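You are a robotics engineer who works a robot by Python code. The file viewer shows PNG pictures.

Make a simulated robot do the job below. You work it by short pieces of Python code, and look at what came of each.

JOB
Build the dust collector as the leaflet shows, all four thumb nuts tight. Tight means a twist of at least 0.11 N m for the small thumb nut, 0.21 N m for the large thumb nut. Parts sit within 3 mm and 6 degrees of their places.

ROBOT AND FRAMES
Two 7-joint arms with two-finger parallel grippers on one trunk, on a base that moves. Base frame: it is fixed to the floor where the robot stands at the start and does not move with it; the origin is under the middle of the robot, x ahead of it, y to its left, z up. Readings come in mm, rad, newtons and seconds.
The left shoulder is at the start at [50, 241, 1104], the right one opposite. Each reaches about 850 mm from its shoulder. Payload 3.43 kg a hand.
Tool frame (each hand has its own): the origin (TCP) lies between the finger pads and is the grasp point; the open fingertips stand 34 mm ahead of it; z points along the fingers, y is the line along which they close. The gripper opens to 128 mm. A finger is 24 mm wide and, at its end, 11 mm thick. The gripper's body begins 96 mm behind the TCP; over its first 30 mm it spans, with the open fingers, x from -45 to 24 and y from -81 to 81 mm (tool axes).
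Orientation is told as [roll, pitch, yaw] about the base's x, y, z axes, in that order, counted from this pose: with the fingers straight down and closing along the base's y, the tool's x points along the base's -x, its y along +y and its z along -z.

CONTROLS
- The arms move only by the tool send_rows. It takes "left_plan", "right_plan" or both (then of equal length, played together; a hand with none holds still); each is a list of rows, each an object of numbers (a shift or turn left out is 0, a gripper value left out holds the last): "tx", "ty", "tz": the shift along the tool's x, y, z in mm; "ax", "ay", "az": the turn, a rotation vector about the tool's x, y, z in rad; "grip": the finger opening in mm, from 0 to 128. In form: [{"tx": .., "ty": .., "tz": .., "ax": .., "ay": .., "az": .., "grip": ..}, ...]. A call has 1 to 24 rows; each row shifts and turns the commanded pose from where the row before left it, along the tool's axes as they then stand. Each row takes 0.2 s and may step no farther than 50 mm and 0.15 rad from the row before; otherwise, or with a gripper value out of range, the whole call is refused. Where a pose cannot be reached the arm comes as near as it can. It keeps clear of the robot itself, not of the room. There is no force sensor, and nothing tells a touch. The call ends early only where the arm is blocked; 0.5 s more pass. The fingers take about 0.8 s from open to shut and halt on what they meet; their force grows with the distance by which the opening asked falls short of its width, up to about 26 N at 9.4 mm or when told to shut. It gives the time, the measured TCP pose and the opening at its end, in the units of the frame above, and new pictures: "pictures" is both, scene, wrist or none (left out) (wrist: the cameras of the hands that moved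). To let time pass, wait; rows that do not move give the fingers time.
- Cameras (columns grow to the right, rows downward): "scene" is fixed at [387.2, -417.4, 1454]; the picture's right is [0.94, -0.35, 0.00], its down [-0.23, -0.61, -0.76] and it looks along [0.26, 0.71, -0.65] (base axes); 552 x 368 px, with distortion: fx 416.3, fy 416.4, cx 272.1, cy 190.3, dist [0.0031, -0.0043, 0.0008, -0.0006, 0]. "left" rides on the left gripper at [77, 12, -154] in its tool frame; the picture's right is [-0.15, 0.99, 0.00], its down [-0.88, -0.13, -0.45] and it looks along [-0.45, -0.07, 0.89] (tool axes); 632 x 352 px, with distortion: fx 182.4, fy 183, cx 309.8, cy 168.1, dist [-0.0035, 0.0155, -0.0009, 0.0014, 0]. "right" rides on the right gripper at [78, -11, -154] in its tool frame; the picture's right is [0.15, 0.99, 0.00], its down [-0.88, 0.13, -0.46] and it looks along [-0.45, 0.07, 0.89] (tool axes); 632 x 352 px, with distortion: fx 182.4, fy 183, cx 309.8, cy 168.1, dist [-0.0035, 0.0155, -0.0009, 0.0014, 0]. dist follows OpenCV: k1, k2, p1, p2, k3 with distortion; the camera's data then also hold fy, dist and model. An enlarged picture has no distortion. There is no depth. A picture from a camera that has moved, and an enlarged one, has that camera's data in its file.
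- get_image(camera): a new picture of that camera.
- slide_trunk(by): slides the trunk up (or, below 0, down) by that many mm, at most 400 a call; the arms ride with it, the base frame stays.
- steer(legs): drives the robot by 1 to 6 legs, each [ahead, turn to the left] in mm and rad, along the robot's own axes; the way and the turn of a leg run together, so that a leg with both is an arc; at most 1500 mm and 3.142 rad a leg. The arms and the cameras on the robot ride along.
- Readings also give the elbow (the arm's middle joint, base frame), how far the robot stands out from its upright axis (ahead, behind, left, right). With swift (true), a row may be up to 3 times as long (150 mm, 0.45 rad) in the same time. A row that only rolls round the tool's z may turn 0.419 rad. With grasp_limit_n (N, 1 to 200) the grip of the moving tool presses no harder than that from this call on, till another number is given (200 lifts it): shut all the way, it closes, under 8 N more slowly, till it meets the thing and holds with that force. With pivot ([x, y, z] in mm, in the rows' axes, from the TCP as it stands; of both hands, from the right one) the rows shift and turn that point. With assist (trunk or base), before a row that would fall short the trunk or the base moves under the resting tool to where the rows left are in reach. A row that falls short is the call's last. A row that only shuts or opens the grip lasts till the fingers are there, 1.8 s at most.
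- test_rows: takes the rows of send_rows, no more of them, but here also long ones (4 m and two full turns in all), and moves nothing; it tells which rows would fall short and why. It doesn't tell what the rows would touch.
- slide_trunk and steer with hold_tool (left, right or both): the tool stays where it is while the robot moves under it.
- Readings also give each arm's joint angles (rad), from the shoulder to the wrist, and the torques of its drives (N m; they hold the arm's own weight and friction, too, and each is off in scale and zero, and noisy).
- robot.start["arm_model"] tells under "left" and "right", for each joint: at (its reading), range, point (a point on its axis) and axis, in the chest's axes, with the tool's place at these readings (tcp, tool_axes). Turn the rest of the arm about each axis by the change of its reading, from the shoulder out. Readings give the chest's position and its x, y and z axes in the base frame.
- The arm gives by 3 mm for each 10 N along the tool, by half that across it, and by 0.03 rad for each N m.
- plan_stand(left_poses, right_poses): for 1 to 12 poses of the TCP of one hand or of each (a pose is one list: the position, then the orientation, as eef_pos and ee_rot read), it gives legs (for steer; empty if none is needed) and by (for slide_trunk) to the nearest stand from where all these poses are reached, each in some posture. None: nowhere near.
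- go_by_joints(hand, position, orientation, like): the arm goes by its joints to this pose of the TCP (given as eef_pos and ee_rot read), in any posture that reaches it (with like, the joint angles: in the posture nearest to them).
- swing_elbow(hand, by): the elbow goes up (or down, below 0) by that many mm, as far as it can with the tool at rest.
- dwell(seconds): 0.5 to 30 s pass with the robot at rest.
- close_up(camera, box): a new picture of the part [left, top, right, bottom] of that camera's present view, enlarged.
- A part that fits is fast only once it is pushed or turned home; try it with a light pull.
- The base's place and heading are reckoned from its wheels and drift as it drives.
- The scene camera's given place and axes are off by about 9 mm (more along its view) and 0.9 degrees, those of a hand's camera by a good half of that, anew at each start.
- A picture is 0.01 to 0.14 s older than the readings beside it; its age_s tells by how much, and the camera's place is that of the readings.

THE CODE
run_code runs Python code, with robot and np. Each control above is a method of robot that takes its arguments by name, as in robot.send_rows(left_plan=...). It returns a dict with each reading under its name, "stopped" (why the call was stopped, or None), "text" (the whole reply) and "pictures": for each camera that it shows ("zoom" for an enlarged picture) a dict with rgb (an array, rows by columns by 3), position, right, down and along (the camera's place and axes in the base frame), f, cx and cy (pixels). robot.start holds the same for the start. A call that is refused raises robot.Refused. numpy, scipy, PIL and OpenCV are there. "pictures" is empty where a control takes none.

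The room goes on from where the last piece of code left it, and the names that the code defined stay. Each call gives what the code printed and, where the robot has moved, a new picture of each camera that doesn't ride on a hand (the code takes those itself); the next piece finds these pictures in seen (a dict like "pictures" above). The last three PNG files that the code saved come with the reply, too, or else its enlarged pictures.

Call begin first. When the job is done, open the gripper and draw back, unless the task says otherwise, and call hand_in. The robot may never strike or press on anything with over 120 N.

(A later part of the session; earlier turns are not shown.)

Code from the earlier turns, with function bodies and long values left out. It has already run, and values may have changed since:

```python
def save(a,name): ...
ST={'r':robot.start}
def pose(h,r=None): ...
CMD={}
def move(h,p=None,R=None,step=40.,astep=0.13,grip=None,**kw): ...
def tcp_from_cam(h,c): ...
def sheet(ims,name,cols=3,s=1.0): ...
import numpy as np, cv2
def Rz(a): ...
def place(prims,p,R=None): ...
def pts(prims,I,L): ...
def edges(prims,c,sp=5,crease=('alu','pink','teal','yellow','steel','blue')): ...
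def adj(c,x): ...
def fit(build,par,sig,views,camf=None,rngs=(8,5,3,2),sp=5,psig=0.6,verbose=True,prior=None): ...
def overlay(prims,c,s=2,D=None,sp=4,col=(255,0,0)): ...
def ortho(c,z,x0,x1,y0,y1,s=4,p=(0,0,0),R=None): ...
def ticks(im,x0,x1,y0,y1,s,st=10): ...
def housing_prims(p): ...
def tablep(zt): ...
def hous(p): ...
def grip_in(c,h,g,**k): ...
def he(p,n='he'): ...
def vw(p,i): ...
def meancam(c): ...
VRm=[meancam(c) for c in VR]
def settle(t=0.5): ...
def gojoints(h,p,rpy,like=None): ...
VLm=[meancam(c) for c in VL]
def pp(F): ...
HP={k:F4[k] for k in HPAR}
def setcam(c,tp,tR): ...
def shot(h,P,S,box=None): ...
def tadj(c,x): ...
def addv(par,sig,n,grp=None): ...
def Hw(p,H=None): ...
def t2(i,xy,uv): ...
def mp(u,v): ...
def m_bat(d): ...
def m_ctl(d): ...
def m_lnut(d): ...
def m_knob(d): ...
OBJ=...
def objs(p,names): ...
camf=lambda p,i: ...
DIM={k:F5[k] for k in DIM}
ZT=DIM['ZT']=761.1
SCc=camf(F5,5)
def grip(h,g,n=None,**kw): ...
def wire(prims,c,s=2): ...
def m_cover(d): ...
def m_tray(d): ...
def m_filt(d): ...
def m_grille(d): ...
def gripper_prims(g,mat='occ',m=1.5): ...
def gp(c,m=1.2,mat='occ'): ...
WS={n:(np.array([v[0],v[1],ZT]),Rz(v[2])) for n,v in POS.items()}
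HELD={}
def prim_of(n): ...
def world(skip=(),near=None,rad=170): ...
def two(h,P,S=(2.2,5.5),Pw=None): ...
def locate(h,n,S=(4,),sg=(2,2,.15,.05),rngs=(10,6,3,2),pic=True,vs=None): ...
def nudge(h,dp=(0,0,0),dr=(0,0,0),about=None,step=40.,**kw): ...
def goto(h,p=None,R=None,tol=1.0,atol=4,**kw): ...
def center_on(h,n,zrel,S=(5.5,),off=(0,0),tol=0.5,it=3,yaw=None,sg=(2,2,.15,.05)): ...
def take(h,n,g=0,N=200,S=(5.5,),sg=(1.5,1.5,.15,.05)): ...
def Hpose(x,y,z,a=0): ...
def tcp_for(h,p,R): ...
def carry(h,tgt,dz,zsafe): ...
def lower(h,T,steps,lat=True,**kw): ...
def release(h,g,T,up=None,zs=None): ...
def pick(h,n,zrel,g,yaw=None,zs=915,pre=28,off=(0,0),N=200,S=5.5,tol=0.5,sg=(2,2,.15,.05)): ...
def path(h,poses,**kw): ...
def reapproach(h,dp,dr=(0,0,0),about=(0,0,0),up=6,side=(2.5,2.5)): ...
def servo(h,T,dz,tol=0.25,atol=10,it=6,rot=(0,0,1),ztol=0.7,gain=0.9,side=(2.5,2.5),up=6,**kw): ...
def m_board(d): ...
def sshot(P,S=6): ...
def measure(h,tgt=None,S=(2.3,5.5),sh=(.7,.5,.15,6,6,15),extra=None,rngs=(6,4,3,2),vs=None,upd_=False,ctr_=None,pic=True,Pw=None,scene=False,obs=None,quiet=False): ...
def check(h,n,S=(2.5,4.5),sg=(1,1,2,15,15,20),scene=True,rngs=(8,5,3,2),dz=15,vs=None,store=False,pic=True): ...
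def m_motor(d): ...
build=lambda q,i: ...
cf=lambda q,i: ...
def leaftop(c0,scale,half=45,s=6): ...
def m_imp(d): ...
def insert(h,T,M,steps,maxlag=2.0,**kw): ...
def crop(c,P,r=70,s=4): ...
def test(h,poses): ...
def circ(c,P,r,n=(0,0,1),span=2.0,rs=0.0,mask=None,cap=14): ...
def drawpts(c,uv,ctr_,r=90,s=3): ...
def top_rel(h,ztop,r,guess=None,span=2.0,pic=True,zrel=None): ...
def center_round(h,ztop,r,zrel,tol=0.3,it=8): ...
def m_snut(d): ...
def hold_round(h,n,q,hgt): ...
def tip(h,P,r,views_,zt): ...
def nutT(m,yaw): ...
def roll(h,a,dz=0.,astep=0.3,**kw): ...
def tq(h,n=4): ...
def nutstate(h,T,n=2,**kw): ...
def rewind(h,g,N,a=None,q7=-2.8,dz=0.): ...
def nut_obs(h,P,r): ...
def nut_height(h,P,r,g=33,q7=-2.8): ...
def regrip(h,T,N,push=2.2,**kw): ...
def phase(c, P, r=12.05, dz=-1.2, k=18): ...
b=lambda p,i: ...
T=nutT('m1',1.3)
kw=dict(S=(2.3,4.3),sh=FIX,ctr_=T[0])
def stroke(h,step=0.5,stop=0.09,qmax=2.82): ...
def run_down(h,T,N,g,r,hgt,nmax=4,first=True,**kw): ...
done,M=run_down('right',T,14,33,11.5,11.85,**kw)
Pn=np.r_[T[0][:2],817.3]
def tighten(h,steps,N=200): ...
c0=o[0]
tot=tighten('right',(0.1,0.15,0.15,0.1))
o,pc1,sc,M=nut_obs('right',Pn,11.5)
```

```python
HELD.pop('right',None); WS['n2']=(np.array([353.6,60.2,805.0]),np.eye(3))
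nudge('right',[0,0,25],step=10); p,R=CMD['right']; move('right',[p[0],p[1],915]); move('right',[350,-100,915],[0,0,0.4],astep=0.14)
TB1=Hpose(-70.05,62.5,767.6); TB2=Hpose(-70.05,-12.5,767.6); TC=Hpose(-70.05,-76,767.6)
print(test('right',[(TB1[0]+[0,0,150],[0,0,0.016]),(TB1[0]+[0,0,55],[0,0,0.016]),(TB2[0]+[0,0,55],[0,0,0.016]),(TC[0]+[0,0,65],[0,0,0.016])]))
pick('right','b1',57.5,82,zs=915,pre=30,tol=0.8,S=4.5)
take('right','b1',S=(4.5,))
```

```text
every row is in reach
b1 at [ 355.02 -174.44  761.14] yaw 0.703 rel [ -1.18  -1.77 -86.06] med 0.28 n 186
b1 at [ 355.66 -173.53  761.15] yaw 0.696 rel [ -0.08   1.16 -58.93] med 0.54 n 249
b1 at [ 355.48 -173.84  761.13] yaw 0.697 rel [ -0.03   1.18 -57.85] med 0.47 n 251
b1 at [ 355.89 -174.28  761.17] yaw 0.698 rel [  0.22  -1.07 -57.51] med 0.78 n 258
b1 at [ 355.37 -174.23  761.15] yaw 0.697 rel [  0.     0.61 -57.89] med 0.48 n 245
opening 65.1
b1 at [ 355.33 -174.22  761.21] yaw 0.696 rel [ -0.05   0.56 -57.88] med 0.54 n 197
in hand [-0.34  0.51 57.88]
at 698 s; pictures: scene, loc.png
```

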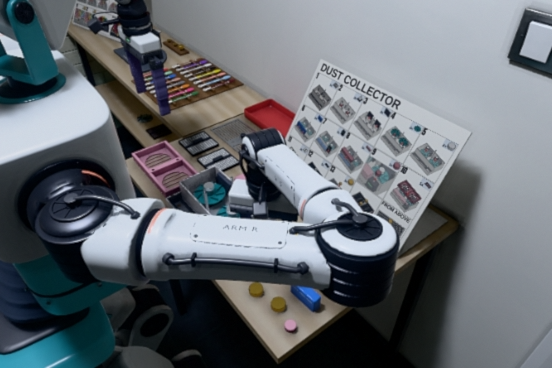

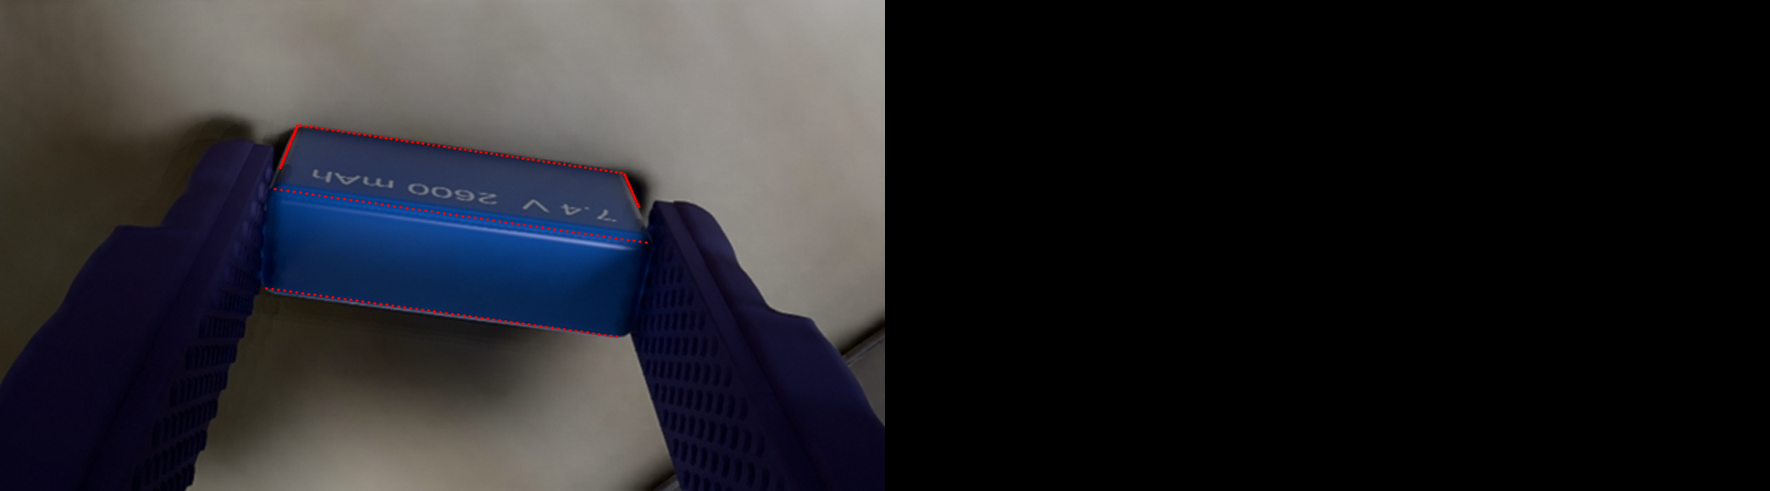

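```python
edges.__defaults__=(5,('alu','pink','teal','yellow','steel','navy'))
def refit_held(h,keys,S=4.5,dz=0):
    n,q,Rr=HELD[h]; tp,tR=pose(h); c=shot(h,tp+tR@q+[0,0,dz],S); fn=OBJ[n][0]
    Wd=[(x[0],x[1],x[2],x[3],False,x[5]) for x in world(near=tp,rad=120)]+gp(c)
    par=dict(DIM); par.update(x=0,y=0,a=0); sig=dict(x=.7,y=.5,a=.01); sig.update({k:1. for k in keys})
    b=lambda p,i: Wd+place(fn(p),c['tp']+c['tR']@(q+[p['x'],p['y'],0]),c['tR']@Rz(p['a'])@Rr)
    Fq=fit(b,par,sig,[c],rngs=(5,3,2),sp=3); pp(Fq); DIM.update({k:Fq[k] for k in keys})
    HELD[h]=[n,q+[Fq['x'],Fq['y'],0],Rz(Fq['a'])@Rr]; print(HELD[h][1]); return overlay(b(Fq,0),c,1.4)
p,R=CMD['right']; move('right',p+[0,0,15],step=8); move('right',p+[0,0,45]); settle()
HELD['right'][1][1]=0.25
im=refit_held('right',['bw','bl'],dz=18); save(im,'s.png')
T=TB1; carry('right',T,30,900)
kw=dict(S=(2.3,4.3),sh=(.3,.15,.1,4,4,6),ctr_=T[0]+[0,0,25])
M=measure('right',T,scene=True,**kw)
```

```text
fit n 151 med 0.06 in 0.96
x -0.21(0.05), y 0.060(0.05), a -0.006(0.00), bw 17.90(0.10), bl 63.90(0.13)
[-0.56  0.31 57.88]
med 0.27 d [1.4, 0.2, 0.3, 0.7, -0.7, -0.6] inhand [-1.03  0.31 57.86] dh [0.0, 1.0, -1.0] OFF [ 2.01  0.87 30.24] mm [4. 2. 3.] mrad
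at 705 s; pictures: scene, s.png, loc.png
```

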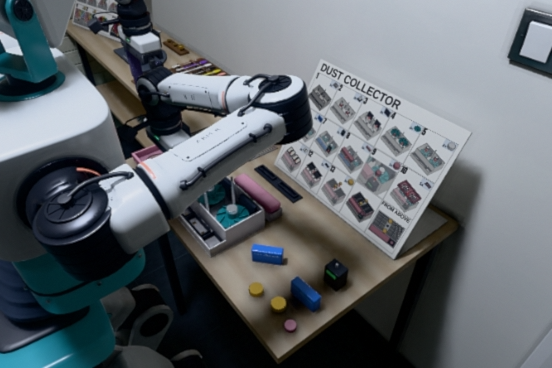

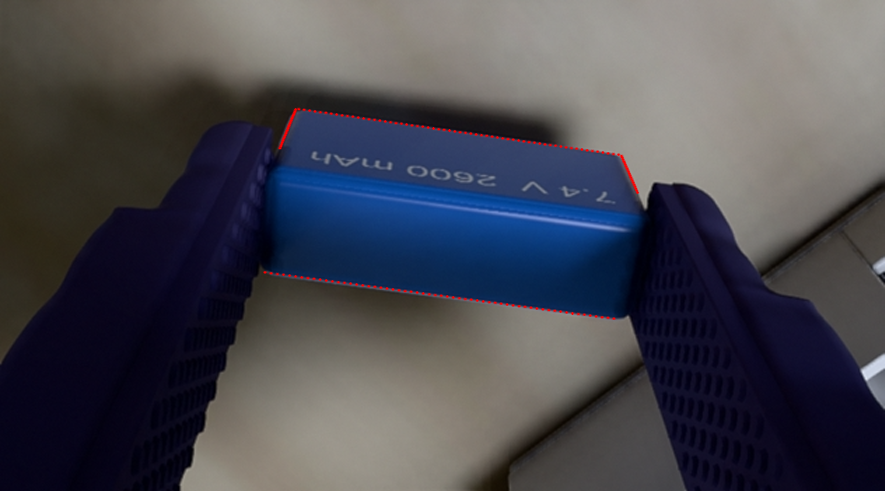

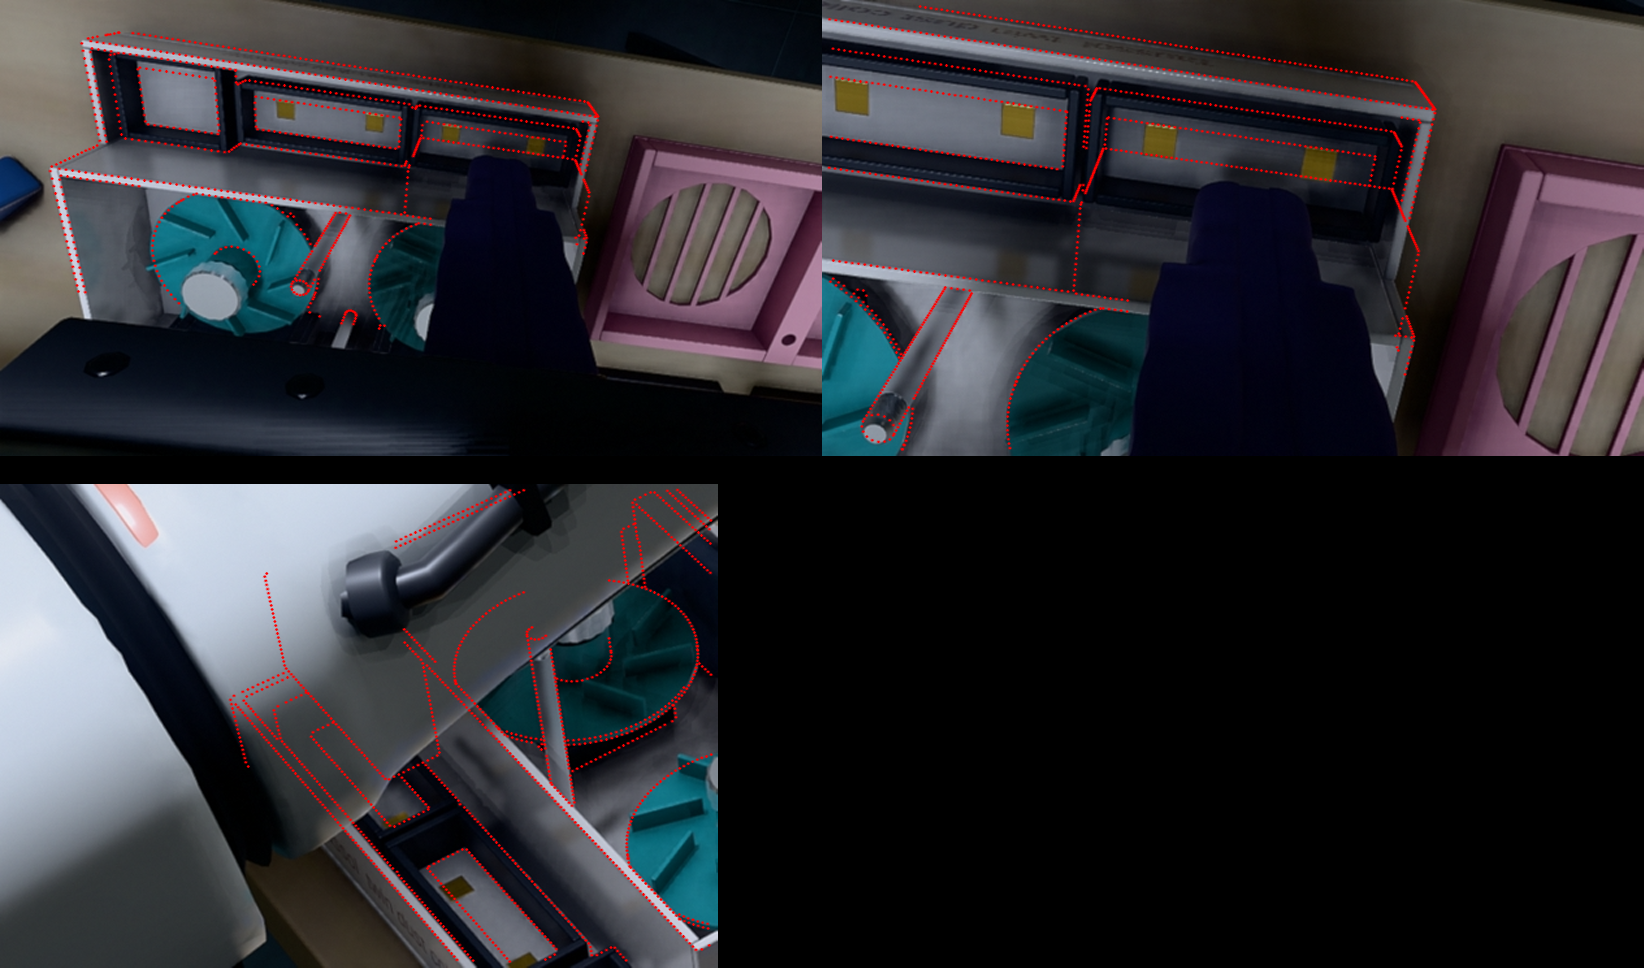

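```python
print(ST['r']['text'])
HELD.pop('right')
p,R=CMD['right']; move('right',[p[0],p[1],915]); move('right',[345,-170,915],[0,0,0.7],grip=100); settle()
p=WS['b1'][0]; c=shot('right',p+[0,0,20],3.5)
save(overlay(world(near=p)+gp(c),c,2),'s.png')
```

```text
time_s: 705.2
left_eef_pos: [423.4, 543.7, 979.2]
left_ee_rot: [-0.001, 0.0, 0.281]
left_opening: 127.8
left_joint angles: [2.321, 1.164, -2.012, 2.206, 1.95, -1.616, 0.983]
left_joint torques: [7.76, -3.74, 5.4, -1.28, 0.05, -0.1, 0.07]
left_elbow: [181.4, 722.3, 1194.9]
right_eef_pos: [428.1, 327.6, 855.6]
right_ee_rot: [0.004, 0.001, 0.301]
right_opening: 0.1
right_joint angles: [1.712, -0.017, -1.721, 1.894, -1.482, 1.379, -1.267]
right_joint torques: [10.56, 2.37, 5.04, -1.16, 0.07, 0.0, -0.03]
right_elbow: [579.3, 75.8, 1141.8]
trunk travel left (down, up): [-276.0, 125.0]
robot x, y, heading: [176.0, 180.4, 0.283]
stands out: [418.0, 280.0, 586.0, 293.0]
chest position: [178.5, 181.4, 1105.2]
chest axes: [[0.9598, 0.2808, 0.0], [-0.2808, 0.9598, 0.0], [0.0, 0.0, 1.0]]
at 708 s; pictures: scene, s.png
```

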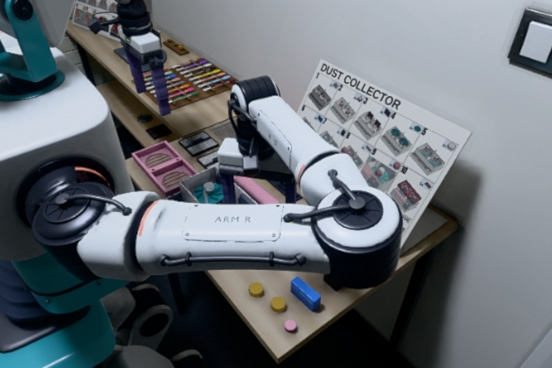

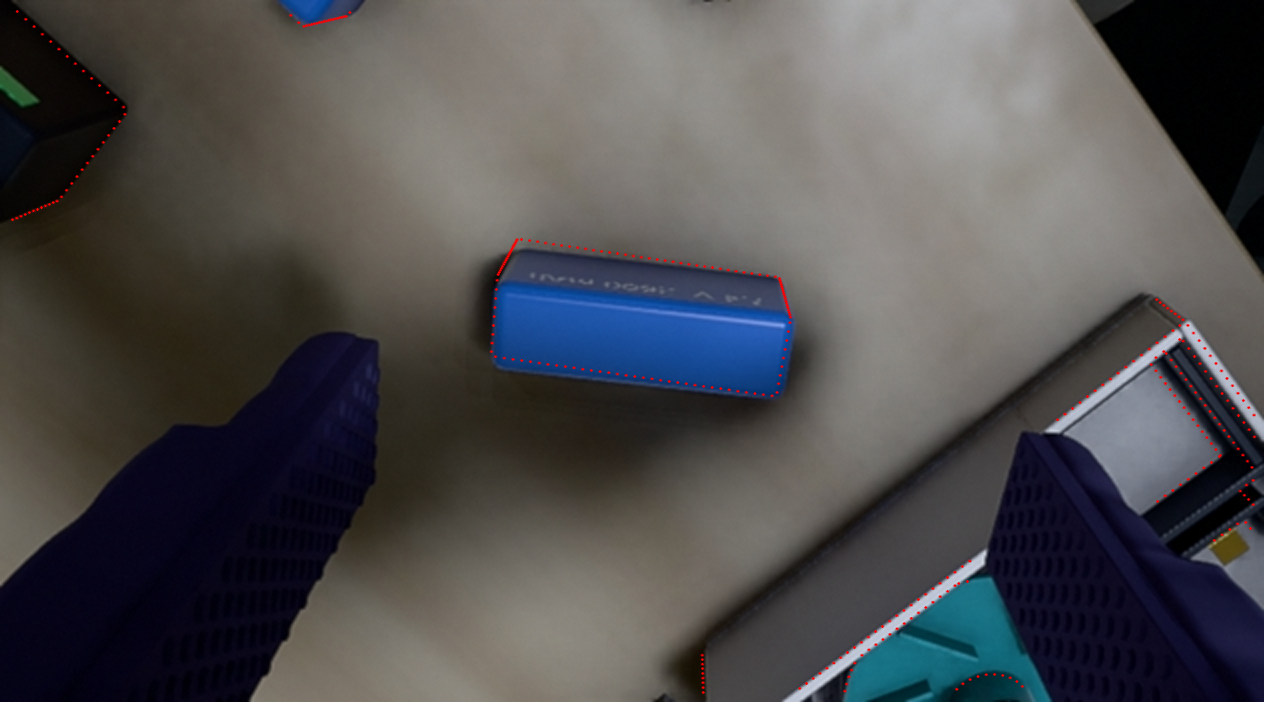

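```python
p,R,c=locate('right','b1',vs=[c],sg=(3,3,.1,.08),rngs=(12,8,5,3,2)); WS['b1']=(np.r_[p[:2],ZT],R)
pick('right','b1',56.5,82,zs=900,pre=30,tol=0.8,S=4.5)
take('right','b1',S=(4.5,)); HELD['right'][1][1]=0.3
def op(h): return ST['r'][h+'_opening']
for dz in(4,6,10):
    nudge('right',[0,0,dz],step=4); settle(); print(dz,op('right'))
for k in range(3):
    settle(2); M=measure('right',None,S=(4.5,),sh=(1,.3,2,5,5,8),pic=True); print(op('right'))
```

```text
b1 at [ 355.38 -173.18  761.11] yaw 0.735 rel [  11.11   -3.22 -152.73] med 0.36 n 116
b1 at [ 355.84 -173.45  761.15] yaw 0.733 rel [ -0.18  -0.94 -86.73] med 0.40 n 141
b1 at [ 355.53 -173.34  761.19] yaw 0.724 rel [  0.39   0.1  -56.8 ] med 0.98 n 213
opening 65.1
b1 at [ 355.78 -173.99  761.16] yaw 0.735 rel [  0.53  -0.42 -56.89] med 0.35 n 143
in hand [-0.17 -0.66 56.89]
4 65.1
6 65.1
10 65.1
med 0.21 d [0.8, 0.4, 0.1, 1.4, 0.7, -0.9] inhand [-0.45  0.3  56.37] dh [-1.0, 0.0, 3.0]
65.1
med 0.22 d [0.8, 0.4, 0.1, 1.5, 0.9, -1.0] inhand [-0.45  0.3  56.37] dh [-1.0, 0.0, 3.0]
65.1
med 0.22 d [0.8, 0.4, 0.1, 1.4, 0.7, -0.9] inhand [-0.45  0.3  56.37] dh [-1.0, 0.0, 3.0]
65.1
at 724 s; pictures: scene, loc.png
```

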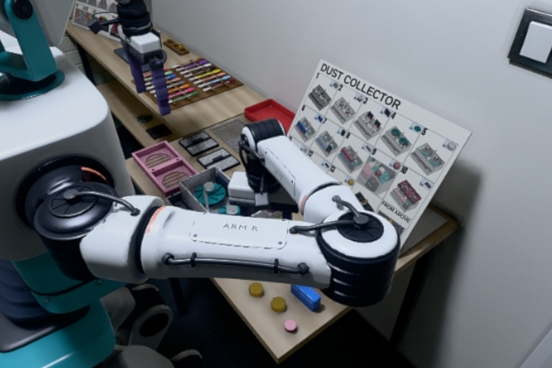

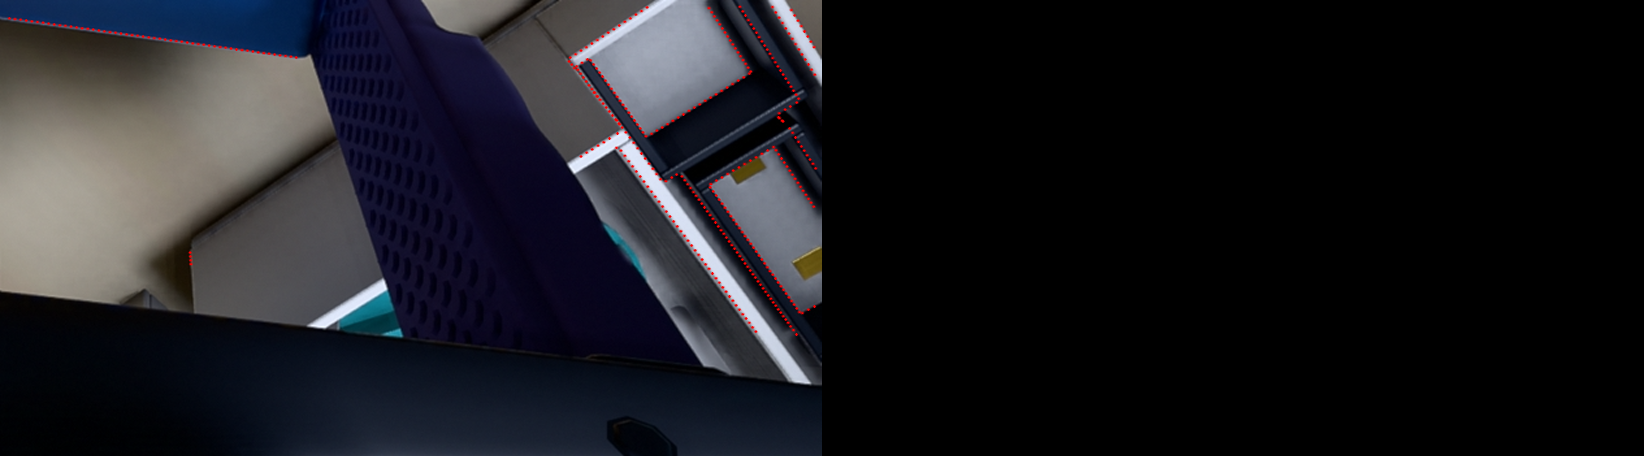

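```python
def legs(h,poses,step=25,astep=0.1):
    g0=op(h)
    for p,R in poses:
        r=move(h,p,R,step=step,astep=astep)
        if abs(op(h)-g0)>1.5 or r.get('bad'): print('LOST or stopped at',p,op(h)); return False
    return True
T=TB1; tp,tR=tcp_for('right',*T); p,R=CMD['right']; z=tp[2]+32
ok=legs('right',[([p[0],p[1],z],None),([tp[0]+2,-160,z],tR),([tp[0]+1,-50,z],tR),([tp[0],tp[1],z],tR)])
if ok:
    goto('right',tp+[0,0,26],tR)
    save(refit_held('right',['bw','bl'],dz=18),'s.png')
    M=measure('right',T,**kw)
```

```text
fit n 139 med 0.08 in 0.96
x -0.44(0.04), y -0.158(0.07), a 0.000(0.00), bw 17.88(0.08), bl 64.68(0.16)
[-0.61  0.14 56.89]
med 0.30 d [0.9, -0.2, -1.3, 2.2, -2.2, -1.9] inhand [-0.61  0.17 56.89] dh [0.0, -1.0, -0.0] OFF [ 0.78 -1.19 24.56] mm [-3. -3. -0.] mrad
at 730 s; pictures: scene, s.png, loc.png
```

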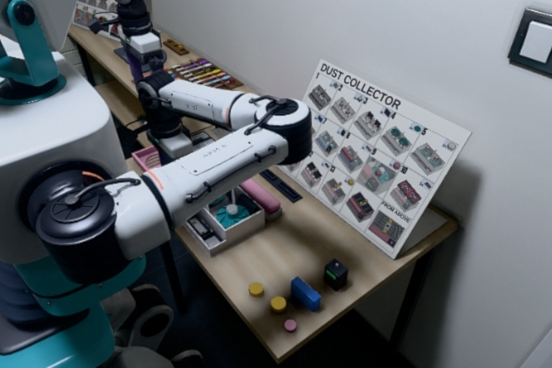

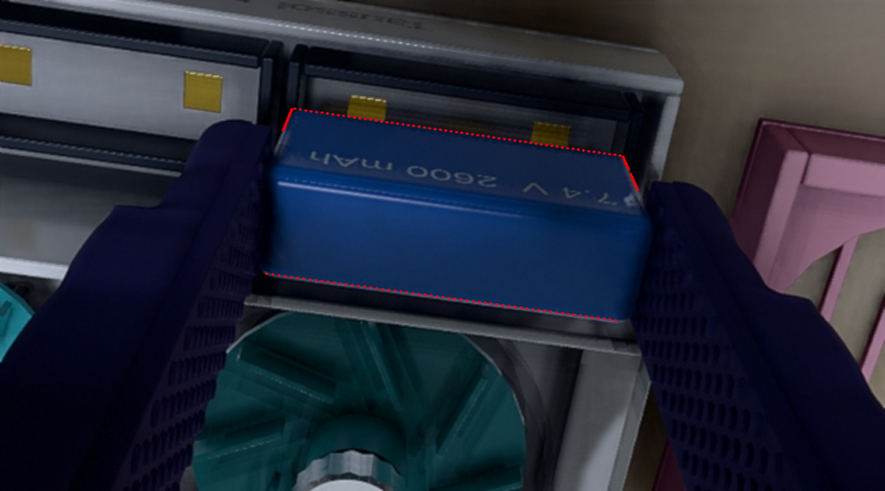

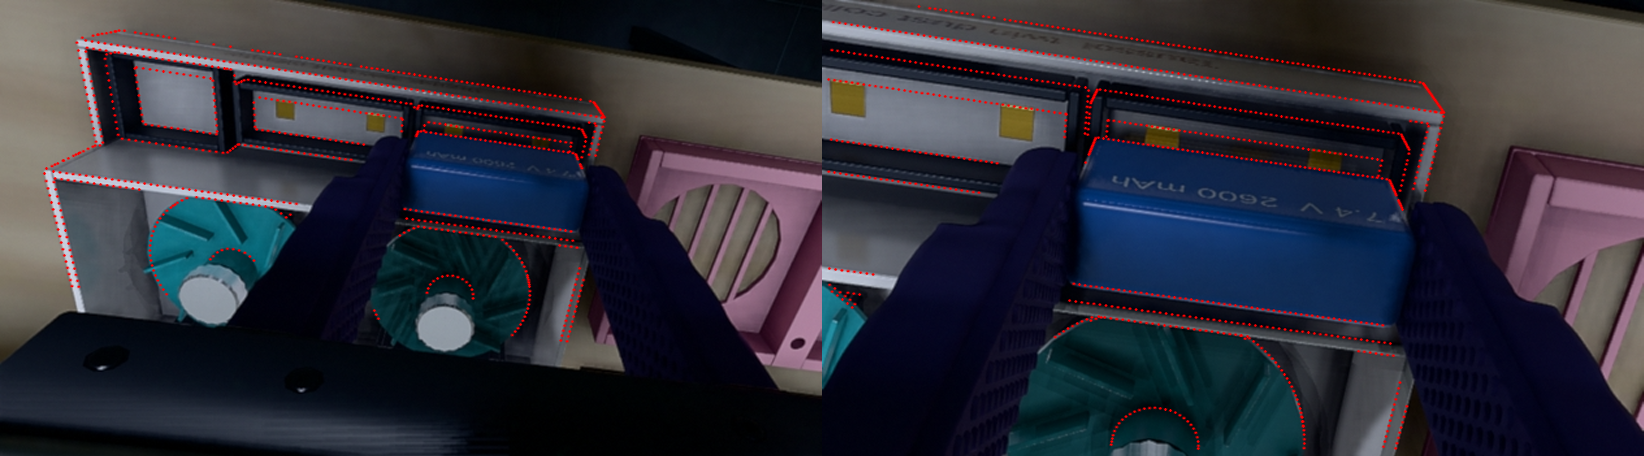

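```python
def cal(c):
    p,R=tcp_from_cam(c['cam'],c); d=setcam(c,p,R); d['g']=128; return d
V=M['vs']+[cal(VRm[i]) for i in(0,1,4,6,7)]+[cal(VLm[i]) for i in(0,6,7)]+[SCc]
hb=place(prim_of('b1'),M['p'],M['R'])
par=dict(HP); par.update(bx=-71.3,bsx=27,cx=-71.3,csx=37,ft2=3,pw=8,zpad=767.9,padx=0); sig=dict(bx=1,bsx=1,cx=1,csx=1,ft2=.5,bsy=1,csy=1,by1=.5,by2=.5,cy=.5,zb=.7,zc=.7,pad=1,pw=1,xb=.5)
addv(par,sig,len(V)-1)
extra=[world(near=M['tp'],rad=150)[len(hous(HP)):]+hb+gp(V[0])]*2+[tablep(ZT)+gp(v,4) for v in V[2:-1]]+[tablep(ZT)]
build=lambda p,i: hous(p)+extra[i]
cf=lambda p,i: tadj(V[i],vw(p,i)) if i<len(V)-1 else V[i]
Fq=fit(build,par,sig,V,cf,rngs=(4,3,2,2),sp=4); pp(Fq)
sheet([overlay(build(Fq,1),cf(Fq,1),2),overlay(build(Fq,5),cf(Fq,5),3)[:500,300:1564]],'s.png',1)
```

```text
fit n 12970 med 0.17 in 0.94
bx -71.39(0.02), bsx 26.81(0.05), cx -71.34(0.05), csx 36.83(0.09), ft2 2.94(0.04), bsy 72.60(0.08), csy 44.74(0.11), by1 62.46(0.05), by2 -12.45(0.04), cy -75.99(0.05), zb 781.17(0.11), zc 781.17(0.16), pad 19.90(0.04), pw 7.88(0.06), xb -93.74(0.02)
at 730 s; pictures: s.png
```

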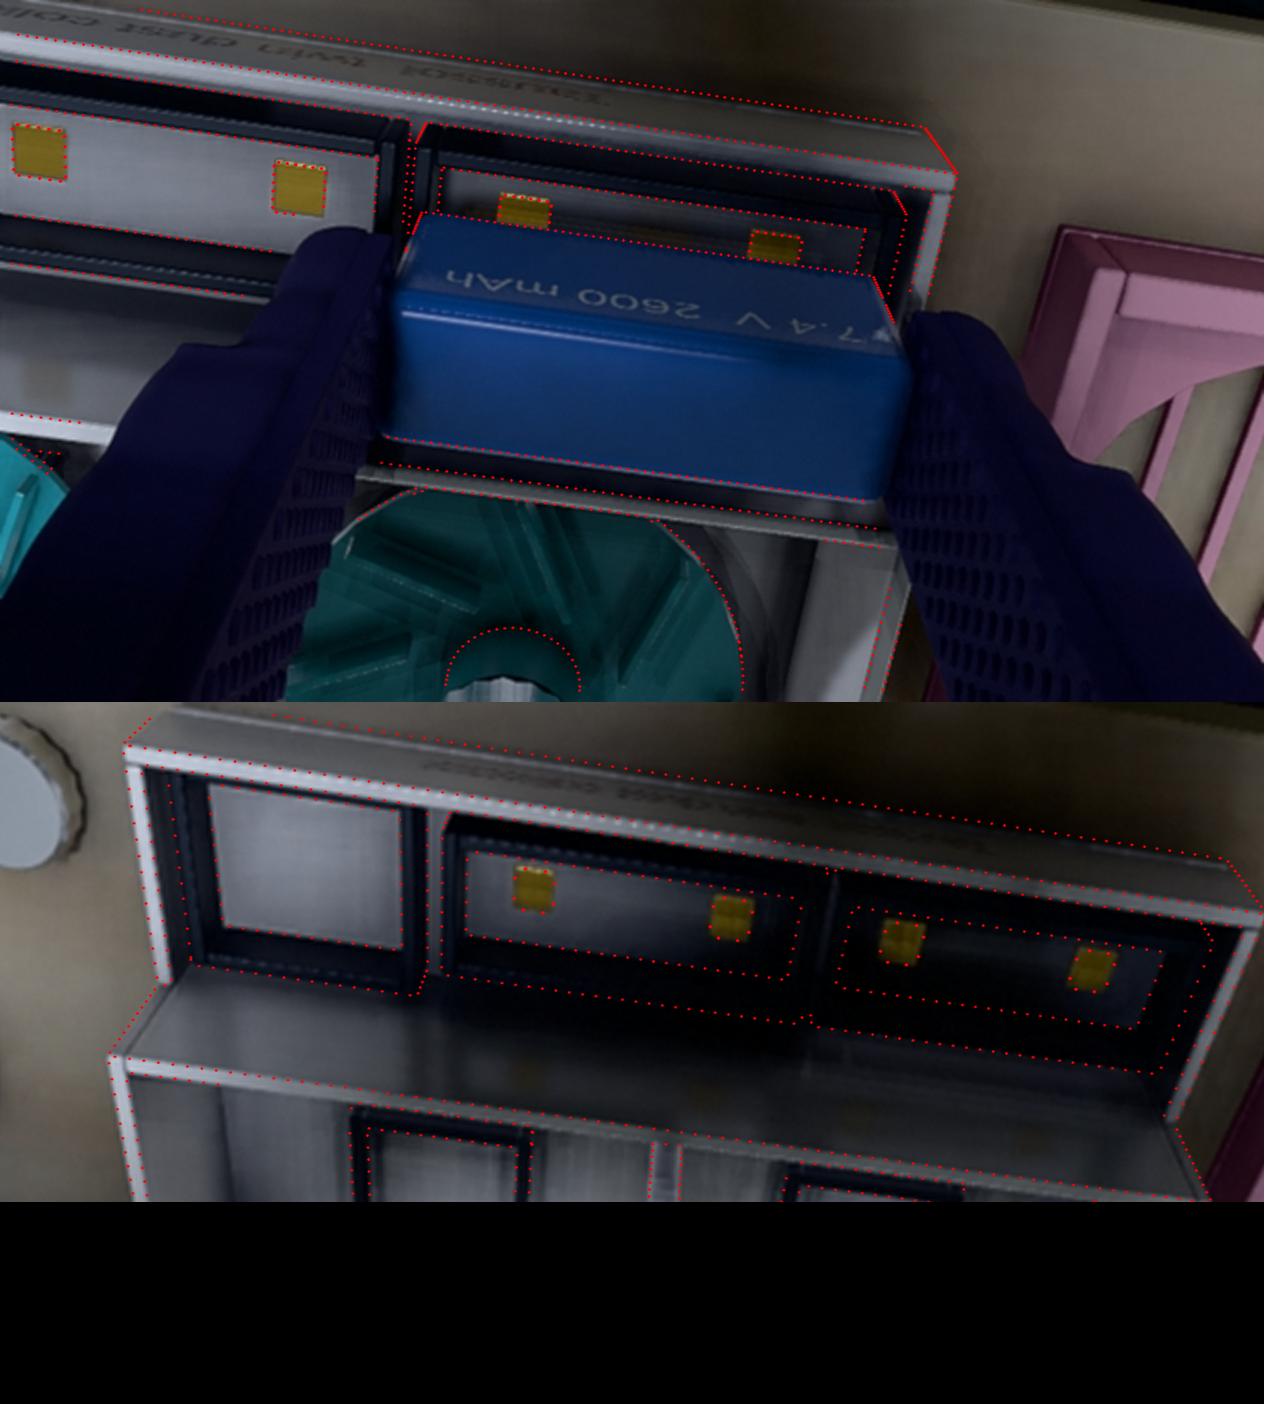

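```python
HP.update({k:Fq[k] for k in('bsx','csx','ft2','bsy','csy','zb','zc','pad','pw')}); HP.update(bx=-71.4,cx=-71.4,zpad=767.9)
TB1=Hpose(-71.4,62.5,767.6); TB2=Hpose(-71.4,-12.5,767.6); TC=Hpose(-71.4,-76,767.6); T=TB1
M=servo('right',T,15.6,tol=0.28,gain=0.6,rot=(1,1,1),atol=7,side=(-1.5,-1.5),up=4,it=10,**kw)
if M['ok']: M=insert('right',T,M,[2.5,2,4,4,2.5,2,2],maxlag=2.2,**kw)
```

```text
med 0.28 d [1.0, -0.3, -1.1, 1.2, 0.1, -1.8] inhand [-0.61  0.19 56.89] dh [0.0, -0.0, 0.0] OFF [ 2.05 -1.26 24.7 ] mm [-3. -1. -1.] mrad
med 0.27 d [1.2, -0.1, -0.9, 2.1, -0.3, -2.5] inhand [-0.61  0.13 56.88] dh [-0.0, 0.0, 0.0] OFF [ 1.65  0.02 15.6 ] mm [-2. -0. -0.] mrad
med 0.28 d [0.7, -0.6, -0.9, 2.1, -0.1, -2.1] inhand [-0.63  0.13 56.88] dh [-0.0, -0.0, -0.0] OFF [ 0.3   0.33 15.28] mm [-3. -1. -0.] mrad
med 0.28 d [0.7, -0.6, -0.8, 2.1, 0.0, -2.3] inhand [-0.64  0.13 56.88] dh [-0.0, -0.0, -0.0] OFF [ 0.36  0.03 15.67] mm [-3. -1.  0.] mrad
med 0.27 d [1.2, -0.2, -0.9, 1.8, -0.2, -2.0] inhand [-0.6   0.12 56.88] dh [0.0, 0.0, -0.0] OFF [-0.06 -0.07 16.33] mm [-3. -1.  0.] mrad
med 0.27 d [1.1, -0.4, -0.3, 1.8, -0.5, -1.7] inhand [-0.61  0.14 56.89] dh [-0.0, -0.0, -0.0] OFF [-0.3   0.73 15.17] mm [-3. -1.  0.] mrad
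med 0.26 d [-0.1, -1.0, -0.4, 2.8, 0.0, -2.2] inhand [-0.59  0.14 56.88] dh [0.0, 1.0, -0.0] OFF [ 0.75 -0.12 15.34] mm [-3. -0.  0.] mrad
med 0.27 d [0.8, -0.4, -1.3, 1.4, 0.0, -1.5] inhand [-0.6   0.12 56.88] dh [0.0, 1.0, -0.0] OFF [-0.7  -0.32 15.28] mm [-3. -0.  0.] mrad
med 0.25 d [0.1, -0.6, -0.6, 2.7, 0.1, -2.1] inhand [-0.64  0.16 56.88] dh [-0.0, -1.0, -0.0] OFF [ 0.44 -0.3  15.28] mm [-3. -2.  0.] mrad
med 0.27 d [1.0, 0.3, -0.1, 1.8, 0.1, -2.0] inhand [-0.61  0.1  56.88] dh [-0.0, 0.0, -0.0] OFF [-0.3   0.22 15.45] mm [-3. -1. -0.] mrad
med 0.27 d [0.3, -0.8, 0.1, 2.9, 0.1, -1.6] inhand [-0.61  0.13 56.88] dh [0.0, 0.0, -0.0] OFF [ 0.47 -0.21 16.41] mm [-3. -0.  0.] mrad
at 754 s; pictures: scene, loc.png
```

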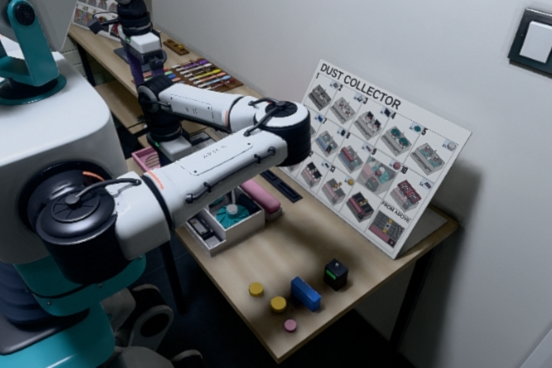

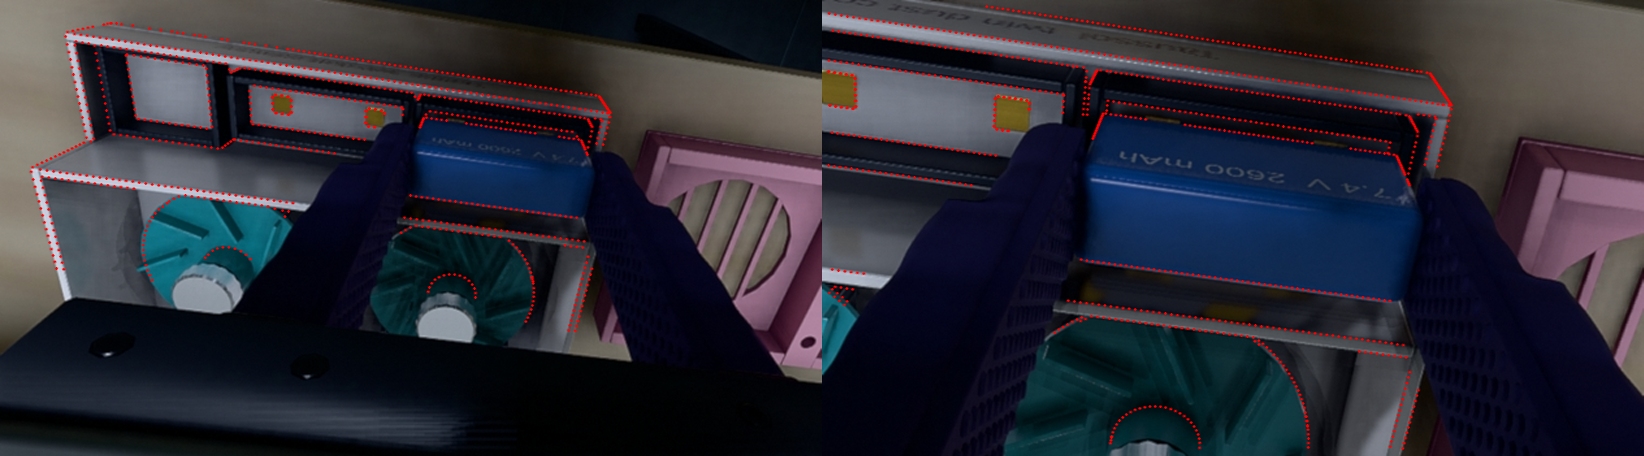

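```python
def wiggle(h,radii=(1.0,1.6),n=8,yaw=0.):
    p,R=CMD[h]; P=[]
    for r in radii:
        for k in range(n):
            a_=2*np.pi*k/n; P.append((p+[r*np.cos(a_),r*np.sin(a_),0],Rz(yaw*np.sin(2*a_))@R,1))
    P.append((p,R,1)); path(h,P); settle()
def seat(h,T,M,steps,zin,maxlag=1.6,tries=2,radii=(0.9,1.5),yaw=0.,**kw):
    """lower by steps; while still higher than zin and lagging, circle"""
    z=M['e'][2]
    for s_ in steps:
        nudge(h,[0,0,-s_],step=3); settle(); M=measure(h,T,quiet=True,**kw); z-=s_; M['lag']=M['e'][2]-z
        print('cmd %.2f lag %.2f'%(z,M['lag']),'off',M['e'],np.round(M['er']*1000),'med %.2f'%M['F']['_med'],op(h))
        while M['lag']>maxlag and M['e'][2]>zin and tries:
            tries-=1; wiggle(h,radii,yaw=yaw); M=measure(h,T,quiet=True,**kw); M['lag']=M['e'][2]-z
            print(' circled: lag %.2f'%M['lag'],'off',M['e'],np.round(M['er']*1000))
        if M['lag']>maxlag+(0 if M['e'][2]>zin else 2.5): break
    return M
nudge('right',[-0.2,0.1,0])
M=seat('right',T,M,[3,2,4,4,3,2,2],11,**kw)
```

```text
cmd 13.41 lag -0.33 off [ 0.37 -0.11 13.08] [-3. -0.  0.] med 0.26 65.1
cmd 11.41 lag -0.24 off [-0.02 -0.28 11.17] [-5. -0.  0.] med 0.25 65.1
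cmd 7.41 lag 1.23 off [ 0.   -0.34  8.64] [-3. -1.  1.] med 0.22 65.1
cmd 3.41 lag 0.88 off [ 0.18 -0.41  4.29] [-4. -2.  0.] med 0.24 65.1
cmd 0.41 lag 2.62 off [ 0.22 -0.43  3.03] [-5. -3.  0.] med 0.27 65.1
cmd -1.59 lag 2.09 off [ 0.25 -0.42  0.5 ] [-5. -3. -1.] med 0.22 65.1
cmd -3.59 lag 2.71 off [ 0.2  -0.37 -0.88] [-5. -2. -0.] med 0.20 65.1
at 762 s; pictures: scene, loc.png
```

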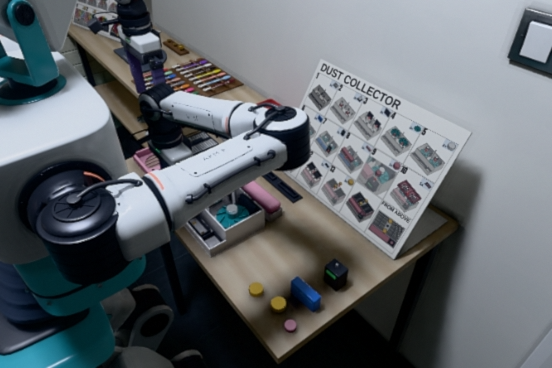

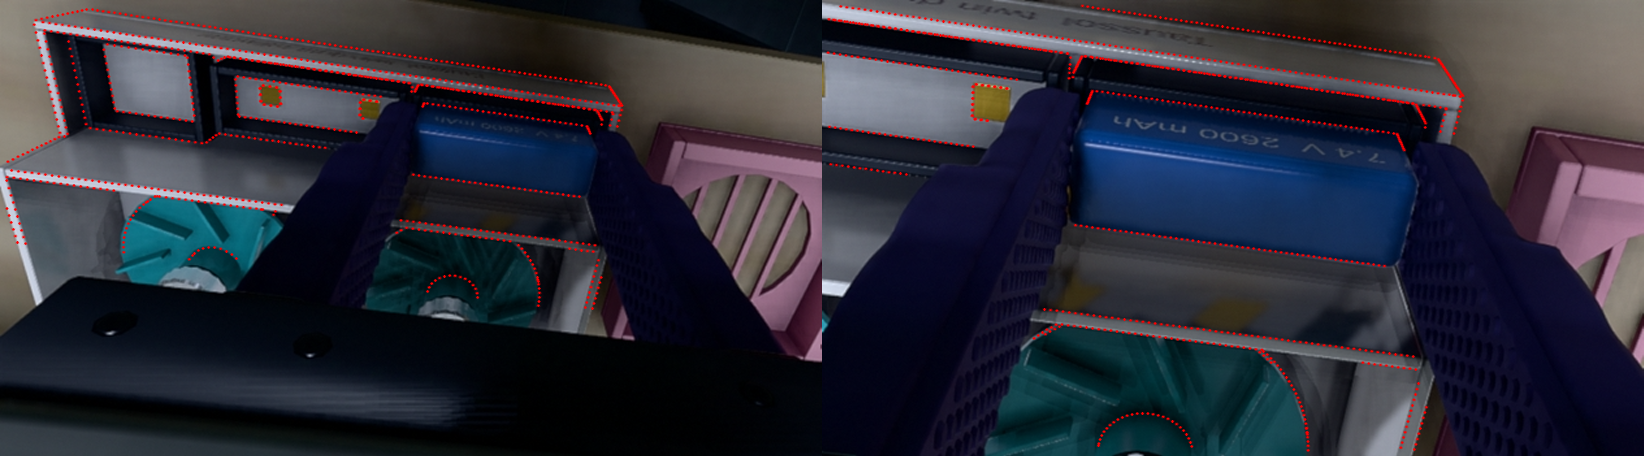

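```python
M=seat('right',T,M,[2],11,**kw)
def pulltest(h,T,M,ups=(1.5,1.5),**kw):
    push=M['tp'][2]-CMD[h][0][2]; nudge(h,[0,0,push],step=3); settle(); tot=0
    for u in (0,)+tuple(ups):
        if u: nudge(h,[0,0,u],step=3); settle()
        tot+=u; M=measure(h,T,quiet=True,**kw); print('pull %.1f'%tot,'off',M['e'],'hand below command by %.2f'%(CMD[h][0][2]-M['tp'][2]),'d',np.round(he(M['F'],'d'),1))
    return M
M=pulltest('right',T,M,**kw)
```

```text
cmd -2.88 lag 1.33 off [ 0.22 -0.39 -1.54] [-5. -1. -0.] med 0.21 65.1
pull 0.0 off [ 0.22 -0.4  -1.54] hand below command by -0.01 d [ 0.6 -0.8 -0.8  3.3 -1.9 -0.6]
pull 1.5 off [ 0.22 -0.4  -1.53] hand below command by 1.48 d [ 0.6 -0.7 -0.9  3.5 -2.  -0.5]
pull 3.0 off [ 0.22 -0.4  -1.53] hand below command by 2.99 d [ 0.6 -0.8 -0.8  3.4 -2.  -0.5]
at 765 s; pictures: scene, loc.png
```

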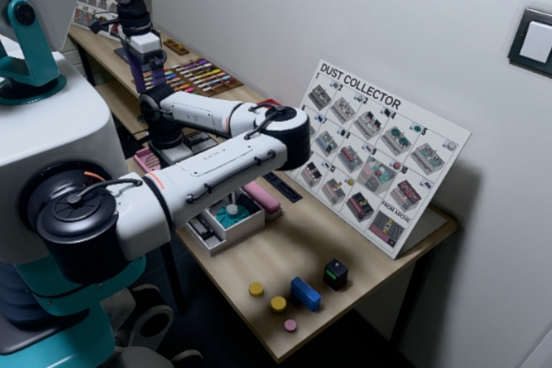

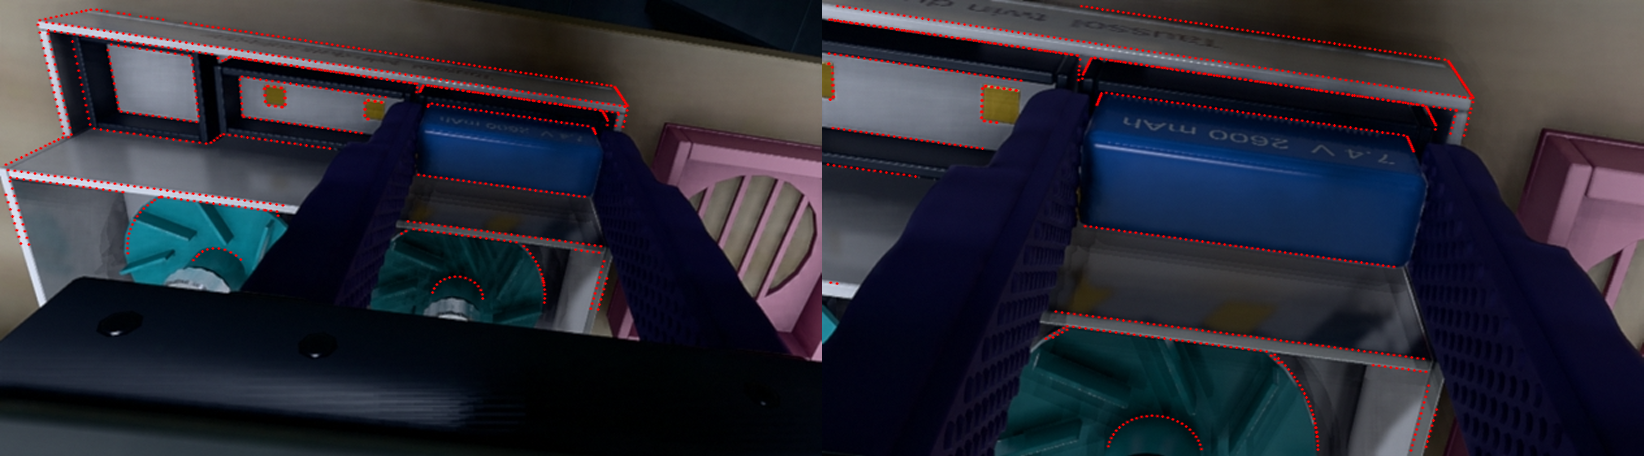

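```python
nudge('right',[0,0,-3]); settle(); release('right',76,(T[0]+[0,0,-1],T[1]),28); settle()
vs=check('right','b1',S=(2.3,4.3),sg=(.4,.4,2,8,8,6),dz=25,scene=False,pic=False)
def press(h,P,depths,g=0,R=None,ctr_=None):
    """shut fingertips onto the top face at P; tells the tips' height against the command"""
    goto(h,P+[0,0,34+8],R,grip=g); settle(); k2=dict(S=(2.3,),ctr_=P if ctr_ is None else ctr_,quiet=True,pic=False)
    M=measure(h,None,**k2); d=P+[0,0,34+2]-M['tp']; nudge(h,d,step=3); settle(); M=measure(h,None,**k2); z=M['tp'][2]-34
    for s_ in depths:
        nudge(h,[0,0,-s_],step=2); settle(); M=measure(h,None,**k2); z-=s_
        print('tip cmd %.2f true %.2f lag %.2f'%(z,M['tp'][2]-34,M['tp'][2]-34-z),'xy',(M['tp']-P)[:2],ST['r'][h+'_joint torques'][:4])
    nudge(h,[0,0,sum(depths)+10],step=6)
press('right',T[0]+[0,0,36.5],(2,2,2,2,2,2))
grip('right',76); settle(); vs=check('right','b1',S=(2.3,4.3),sg=(.4,.4,2,8,8,6),dz=25,scene=False)
```

```text
b1 off [ 0.01 -0.23  0.02  4.78 -1.09  4.72] sd [0.2  0.14 0.34 4.89 6.57 3.19] med 0.24
tip cmd 804.54 true 804.57 lag 0.03 xy [-0.4  -0.19] [10.06, 0.7, 5.1, -0.27]
tip cmd 802.54 true 804.08 lag 1.54 xy [-0.39 -0.2 ] [9.31, 1.15, 3.98, -0.66]
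tip cmd 800.54 true 804.06 lag 3.52 xy [-0.39 -0.19] [8.24, 0.61, 2.81, -0.7]
tip cmd 798.54 true 803.99 lag 5.46 xy [-0.42 -0.17] [7.03, 0.68, 1.7, -0.79]
tip cmd 796.54 true 803.85 lag 7.31 xy [-0.57 -0.2 ] [6.22, 0.64, 0.06, -0.2]
tip cmd 794.54 true 803.82 lag 9.28 xy [-0.6  -0.19] [4.92, 0.22, -1.04, -0.58]
b1 off [ 0.06 -0.23 -0.18  4.1  -0.41  4.38] sd [0.2  0.14 0.34 4.88 6.54 3.19] med 0.24
at 781 s; pictures: scene, loc.png
```

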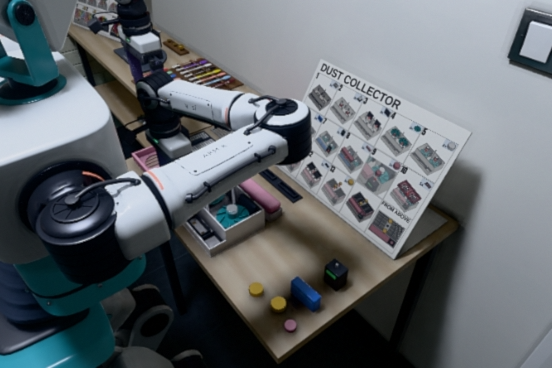

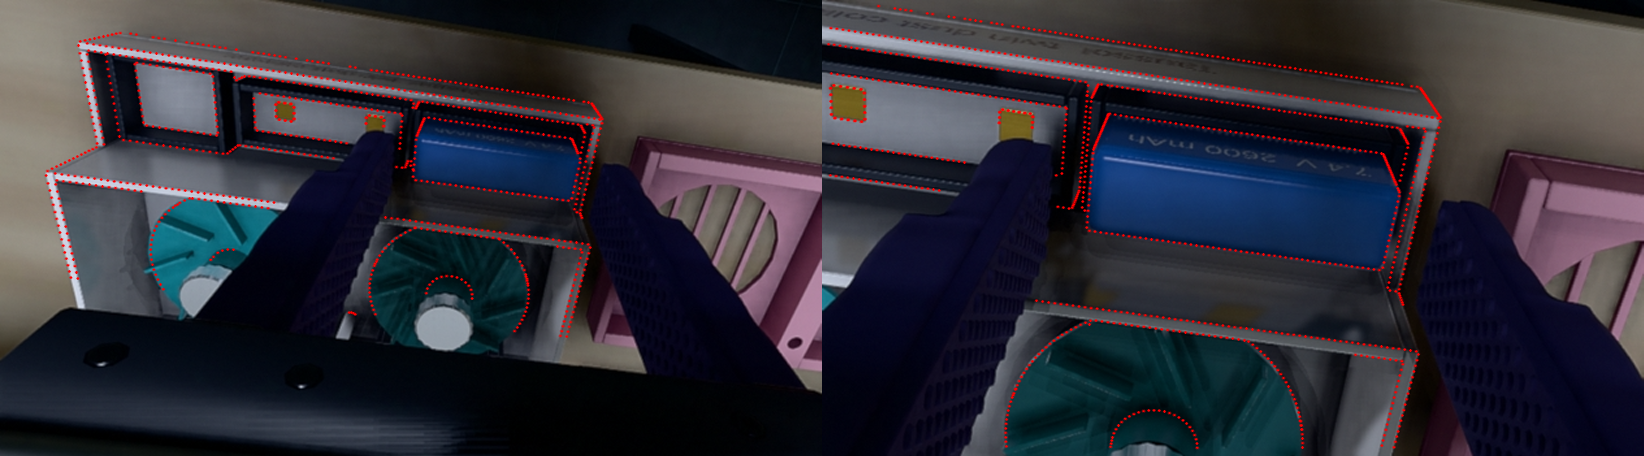

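```python
WS['b1']=(TB1[0]+[0,-0.2,-1.0],TB1[1])
p,R=CMD['right']; move('right',[p[0],p[1],900])
pick('right','b2',37.5-9+34,82,zs=900,pre=28,tol=0.8,S=4.5)
take('right','b2',S=(4.5,)); HELD['right'][1][1]=0.2
for dz in(4,6,10):
    nudge('right',[0,0,dz],step=4); settle(); print(dz,op('right'))
T=TB2; tp,tR=tcp_for('right',*T); p,R=CMD['right']; z=tp[2]+30
ok=op('right')>60 and legs('right',[([p[0],p[1],z],None),([tp[0]+2,-160,z],tR),([tp[0],tp[1],z],tR)])
if ok:
    goto('right',tp+[0,0,24],tR)
    refit_held('right',['bw','bl'],dz=18)
    kw=dict(S=(2.3,4.3),sh=(.3,.15,.1,4,4,6),ctr_=T[0]+[0,0,25])
    M=servo('right',T,15.4,tol=0.4,gain=0.5,rot=(1,1,1),atol=7,ztol=1.0,side=(-1.5,-1.5),up=4,it=8,**kw)
```

```text
b2 at [ 355.42 -297.19  761.11] yaw 0.076 rel [ -1.66  -1.49 -91.31] med 0.37 n 139
b2 at [ 356.36 -297.52  761.18] yaw 0.077 rel [  1.19   0.82 -63.13] med 0.35 n 195
b2 at [ 356.21 -297.08  761.19] yaw 0.078 rel [  0.57  -0.1  -63.1 ] med 0.36 n 199
opening 65.4
b2 at [ 356.19 -297.93  761.2 ] yaw 0.078 rel [  0.58  -0.9  -63.04] med 0.28 n 156
in hand [-0.53 -0.74 63.05]
4 65.4
6 65.4
10 65.4
fit n 168 med 0.11 in 0.95
x 0.023(0.04), y 0.012(0.05), a 0.000(0.00), bw 17.95(0.09), bl 64.61(0.12)
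[-0.51  0.21 63.05]
med 0.24 d [0.8, 0.1, -0.4, -0.1, 0.8, -0.9] inhand [-0.49  0.19 63.05] dh [0.0, -1.0, 0.0] OFF [ 0.11  0.08 23.03] mm [ 4.  3. -1.] mrad
med 0.30 d [1.0, -0.4, -0.3, -0.0, 0.8, 0.5] inhand [-0.51  0.19 63.05] dh [0.0, -1.0, 1.0] OFF [ 0.16 -0.16 15.41] mm [-1. -6. -1.] mrad
at 802 s; pictures: scene, loc.png
```

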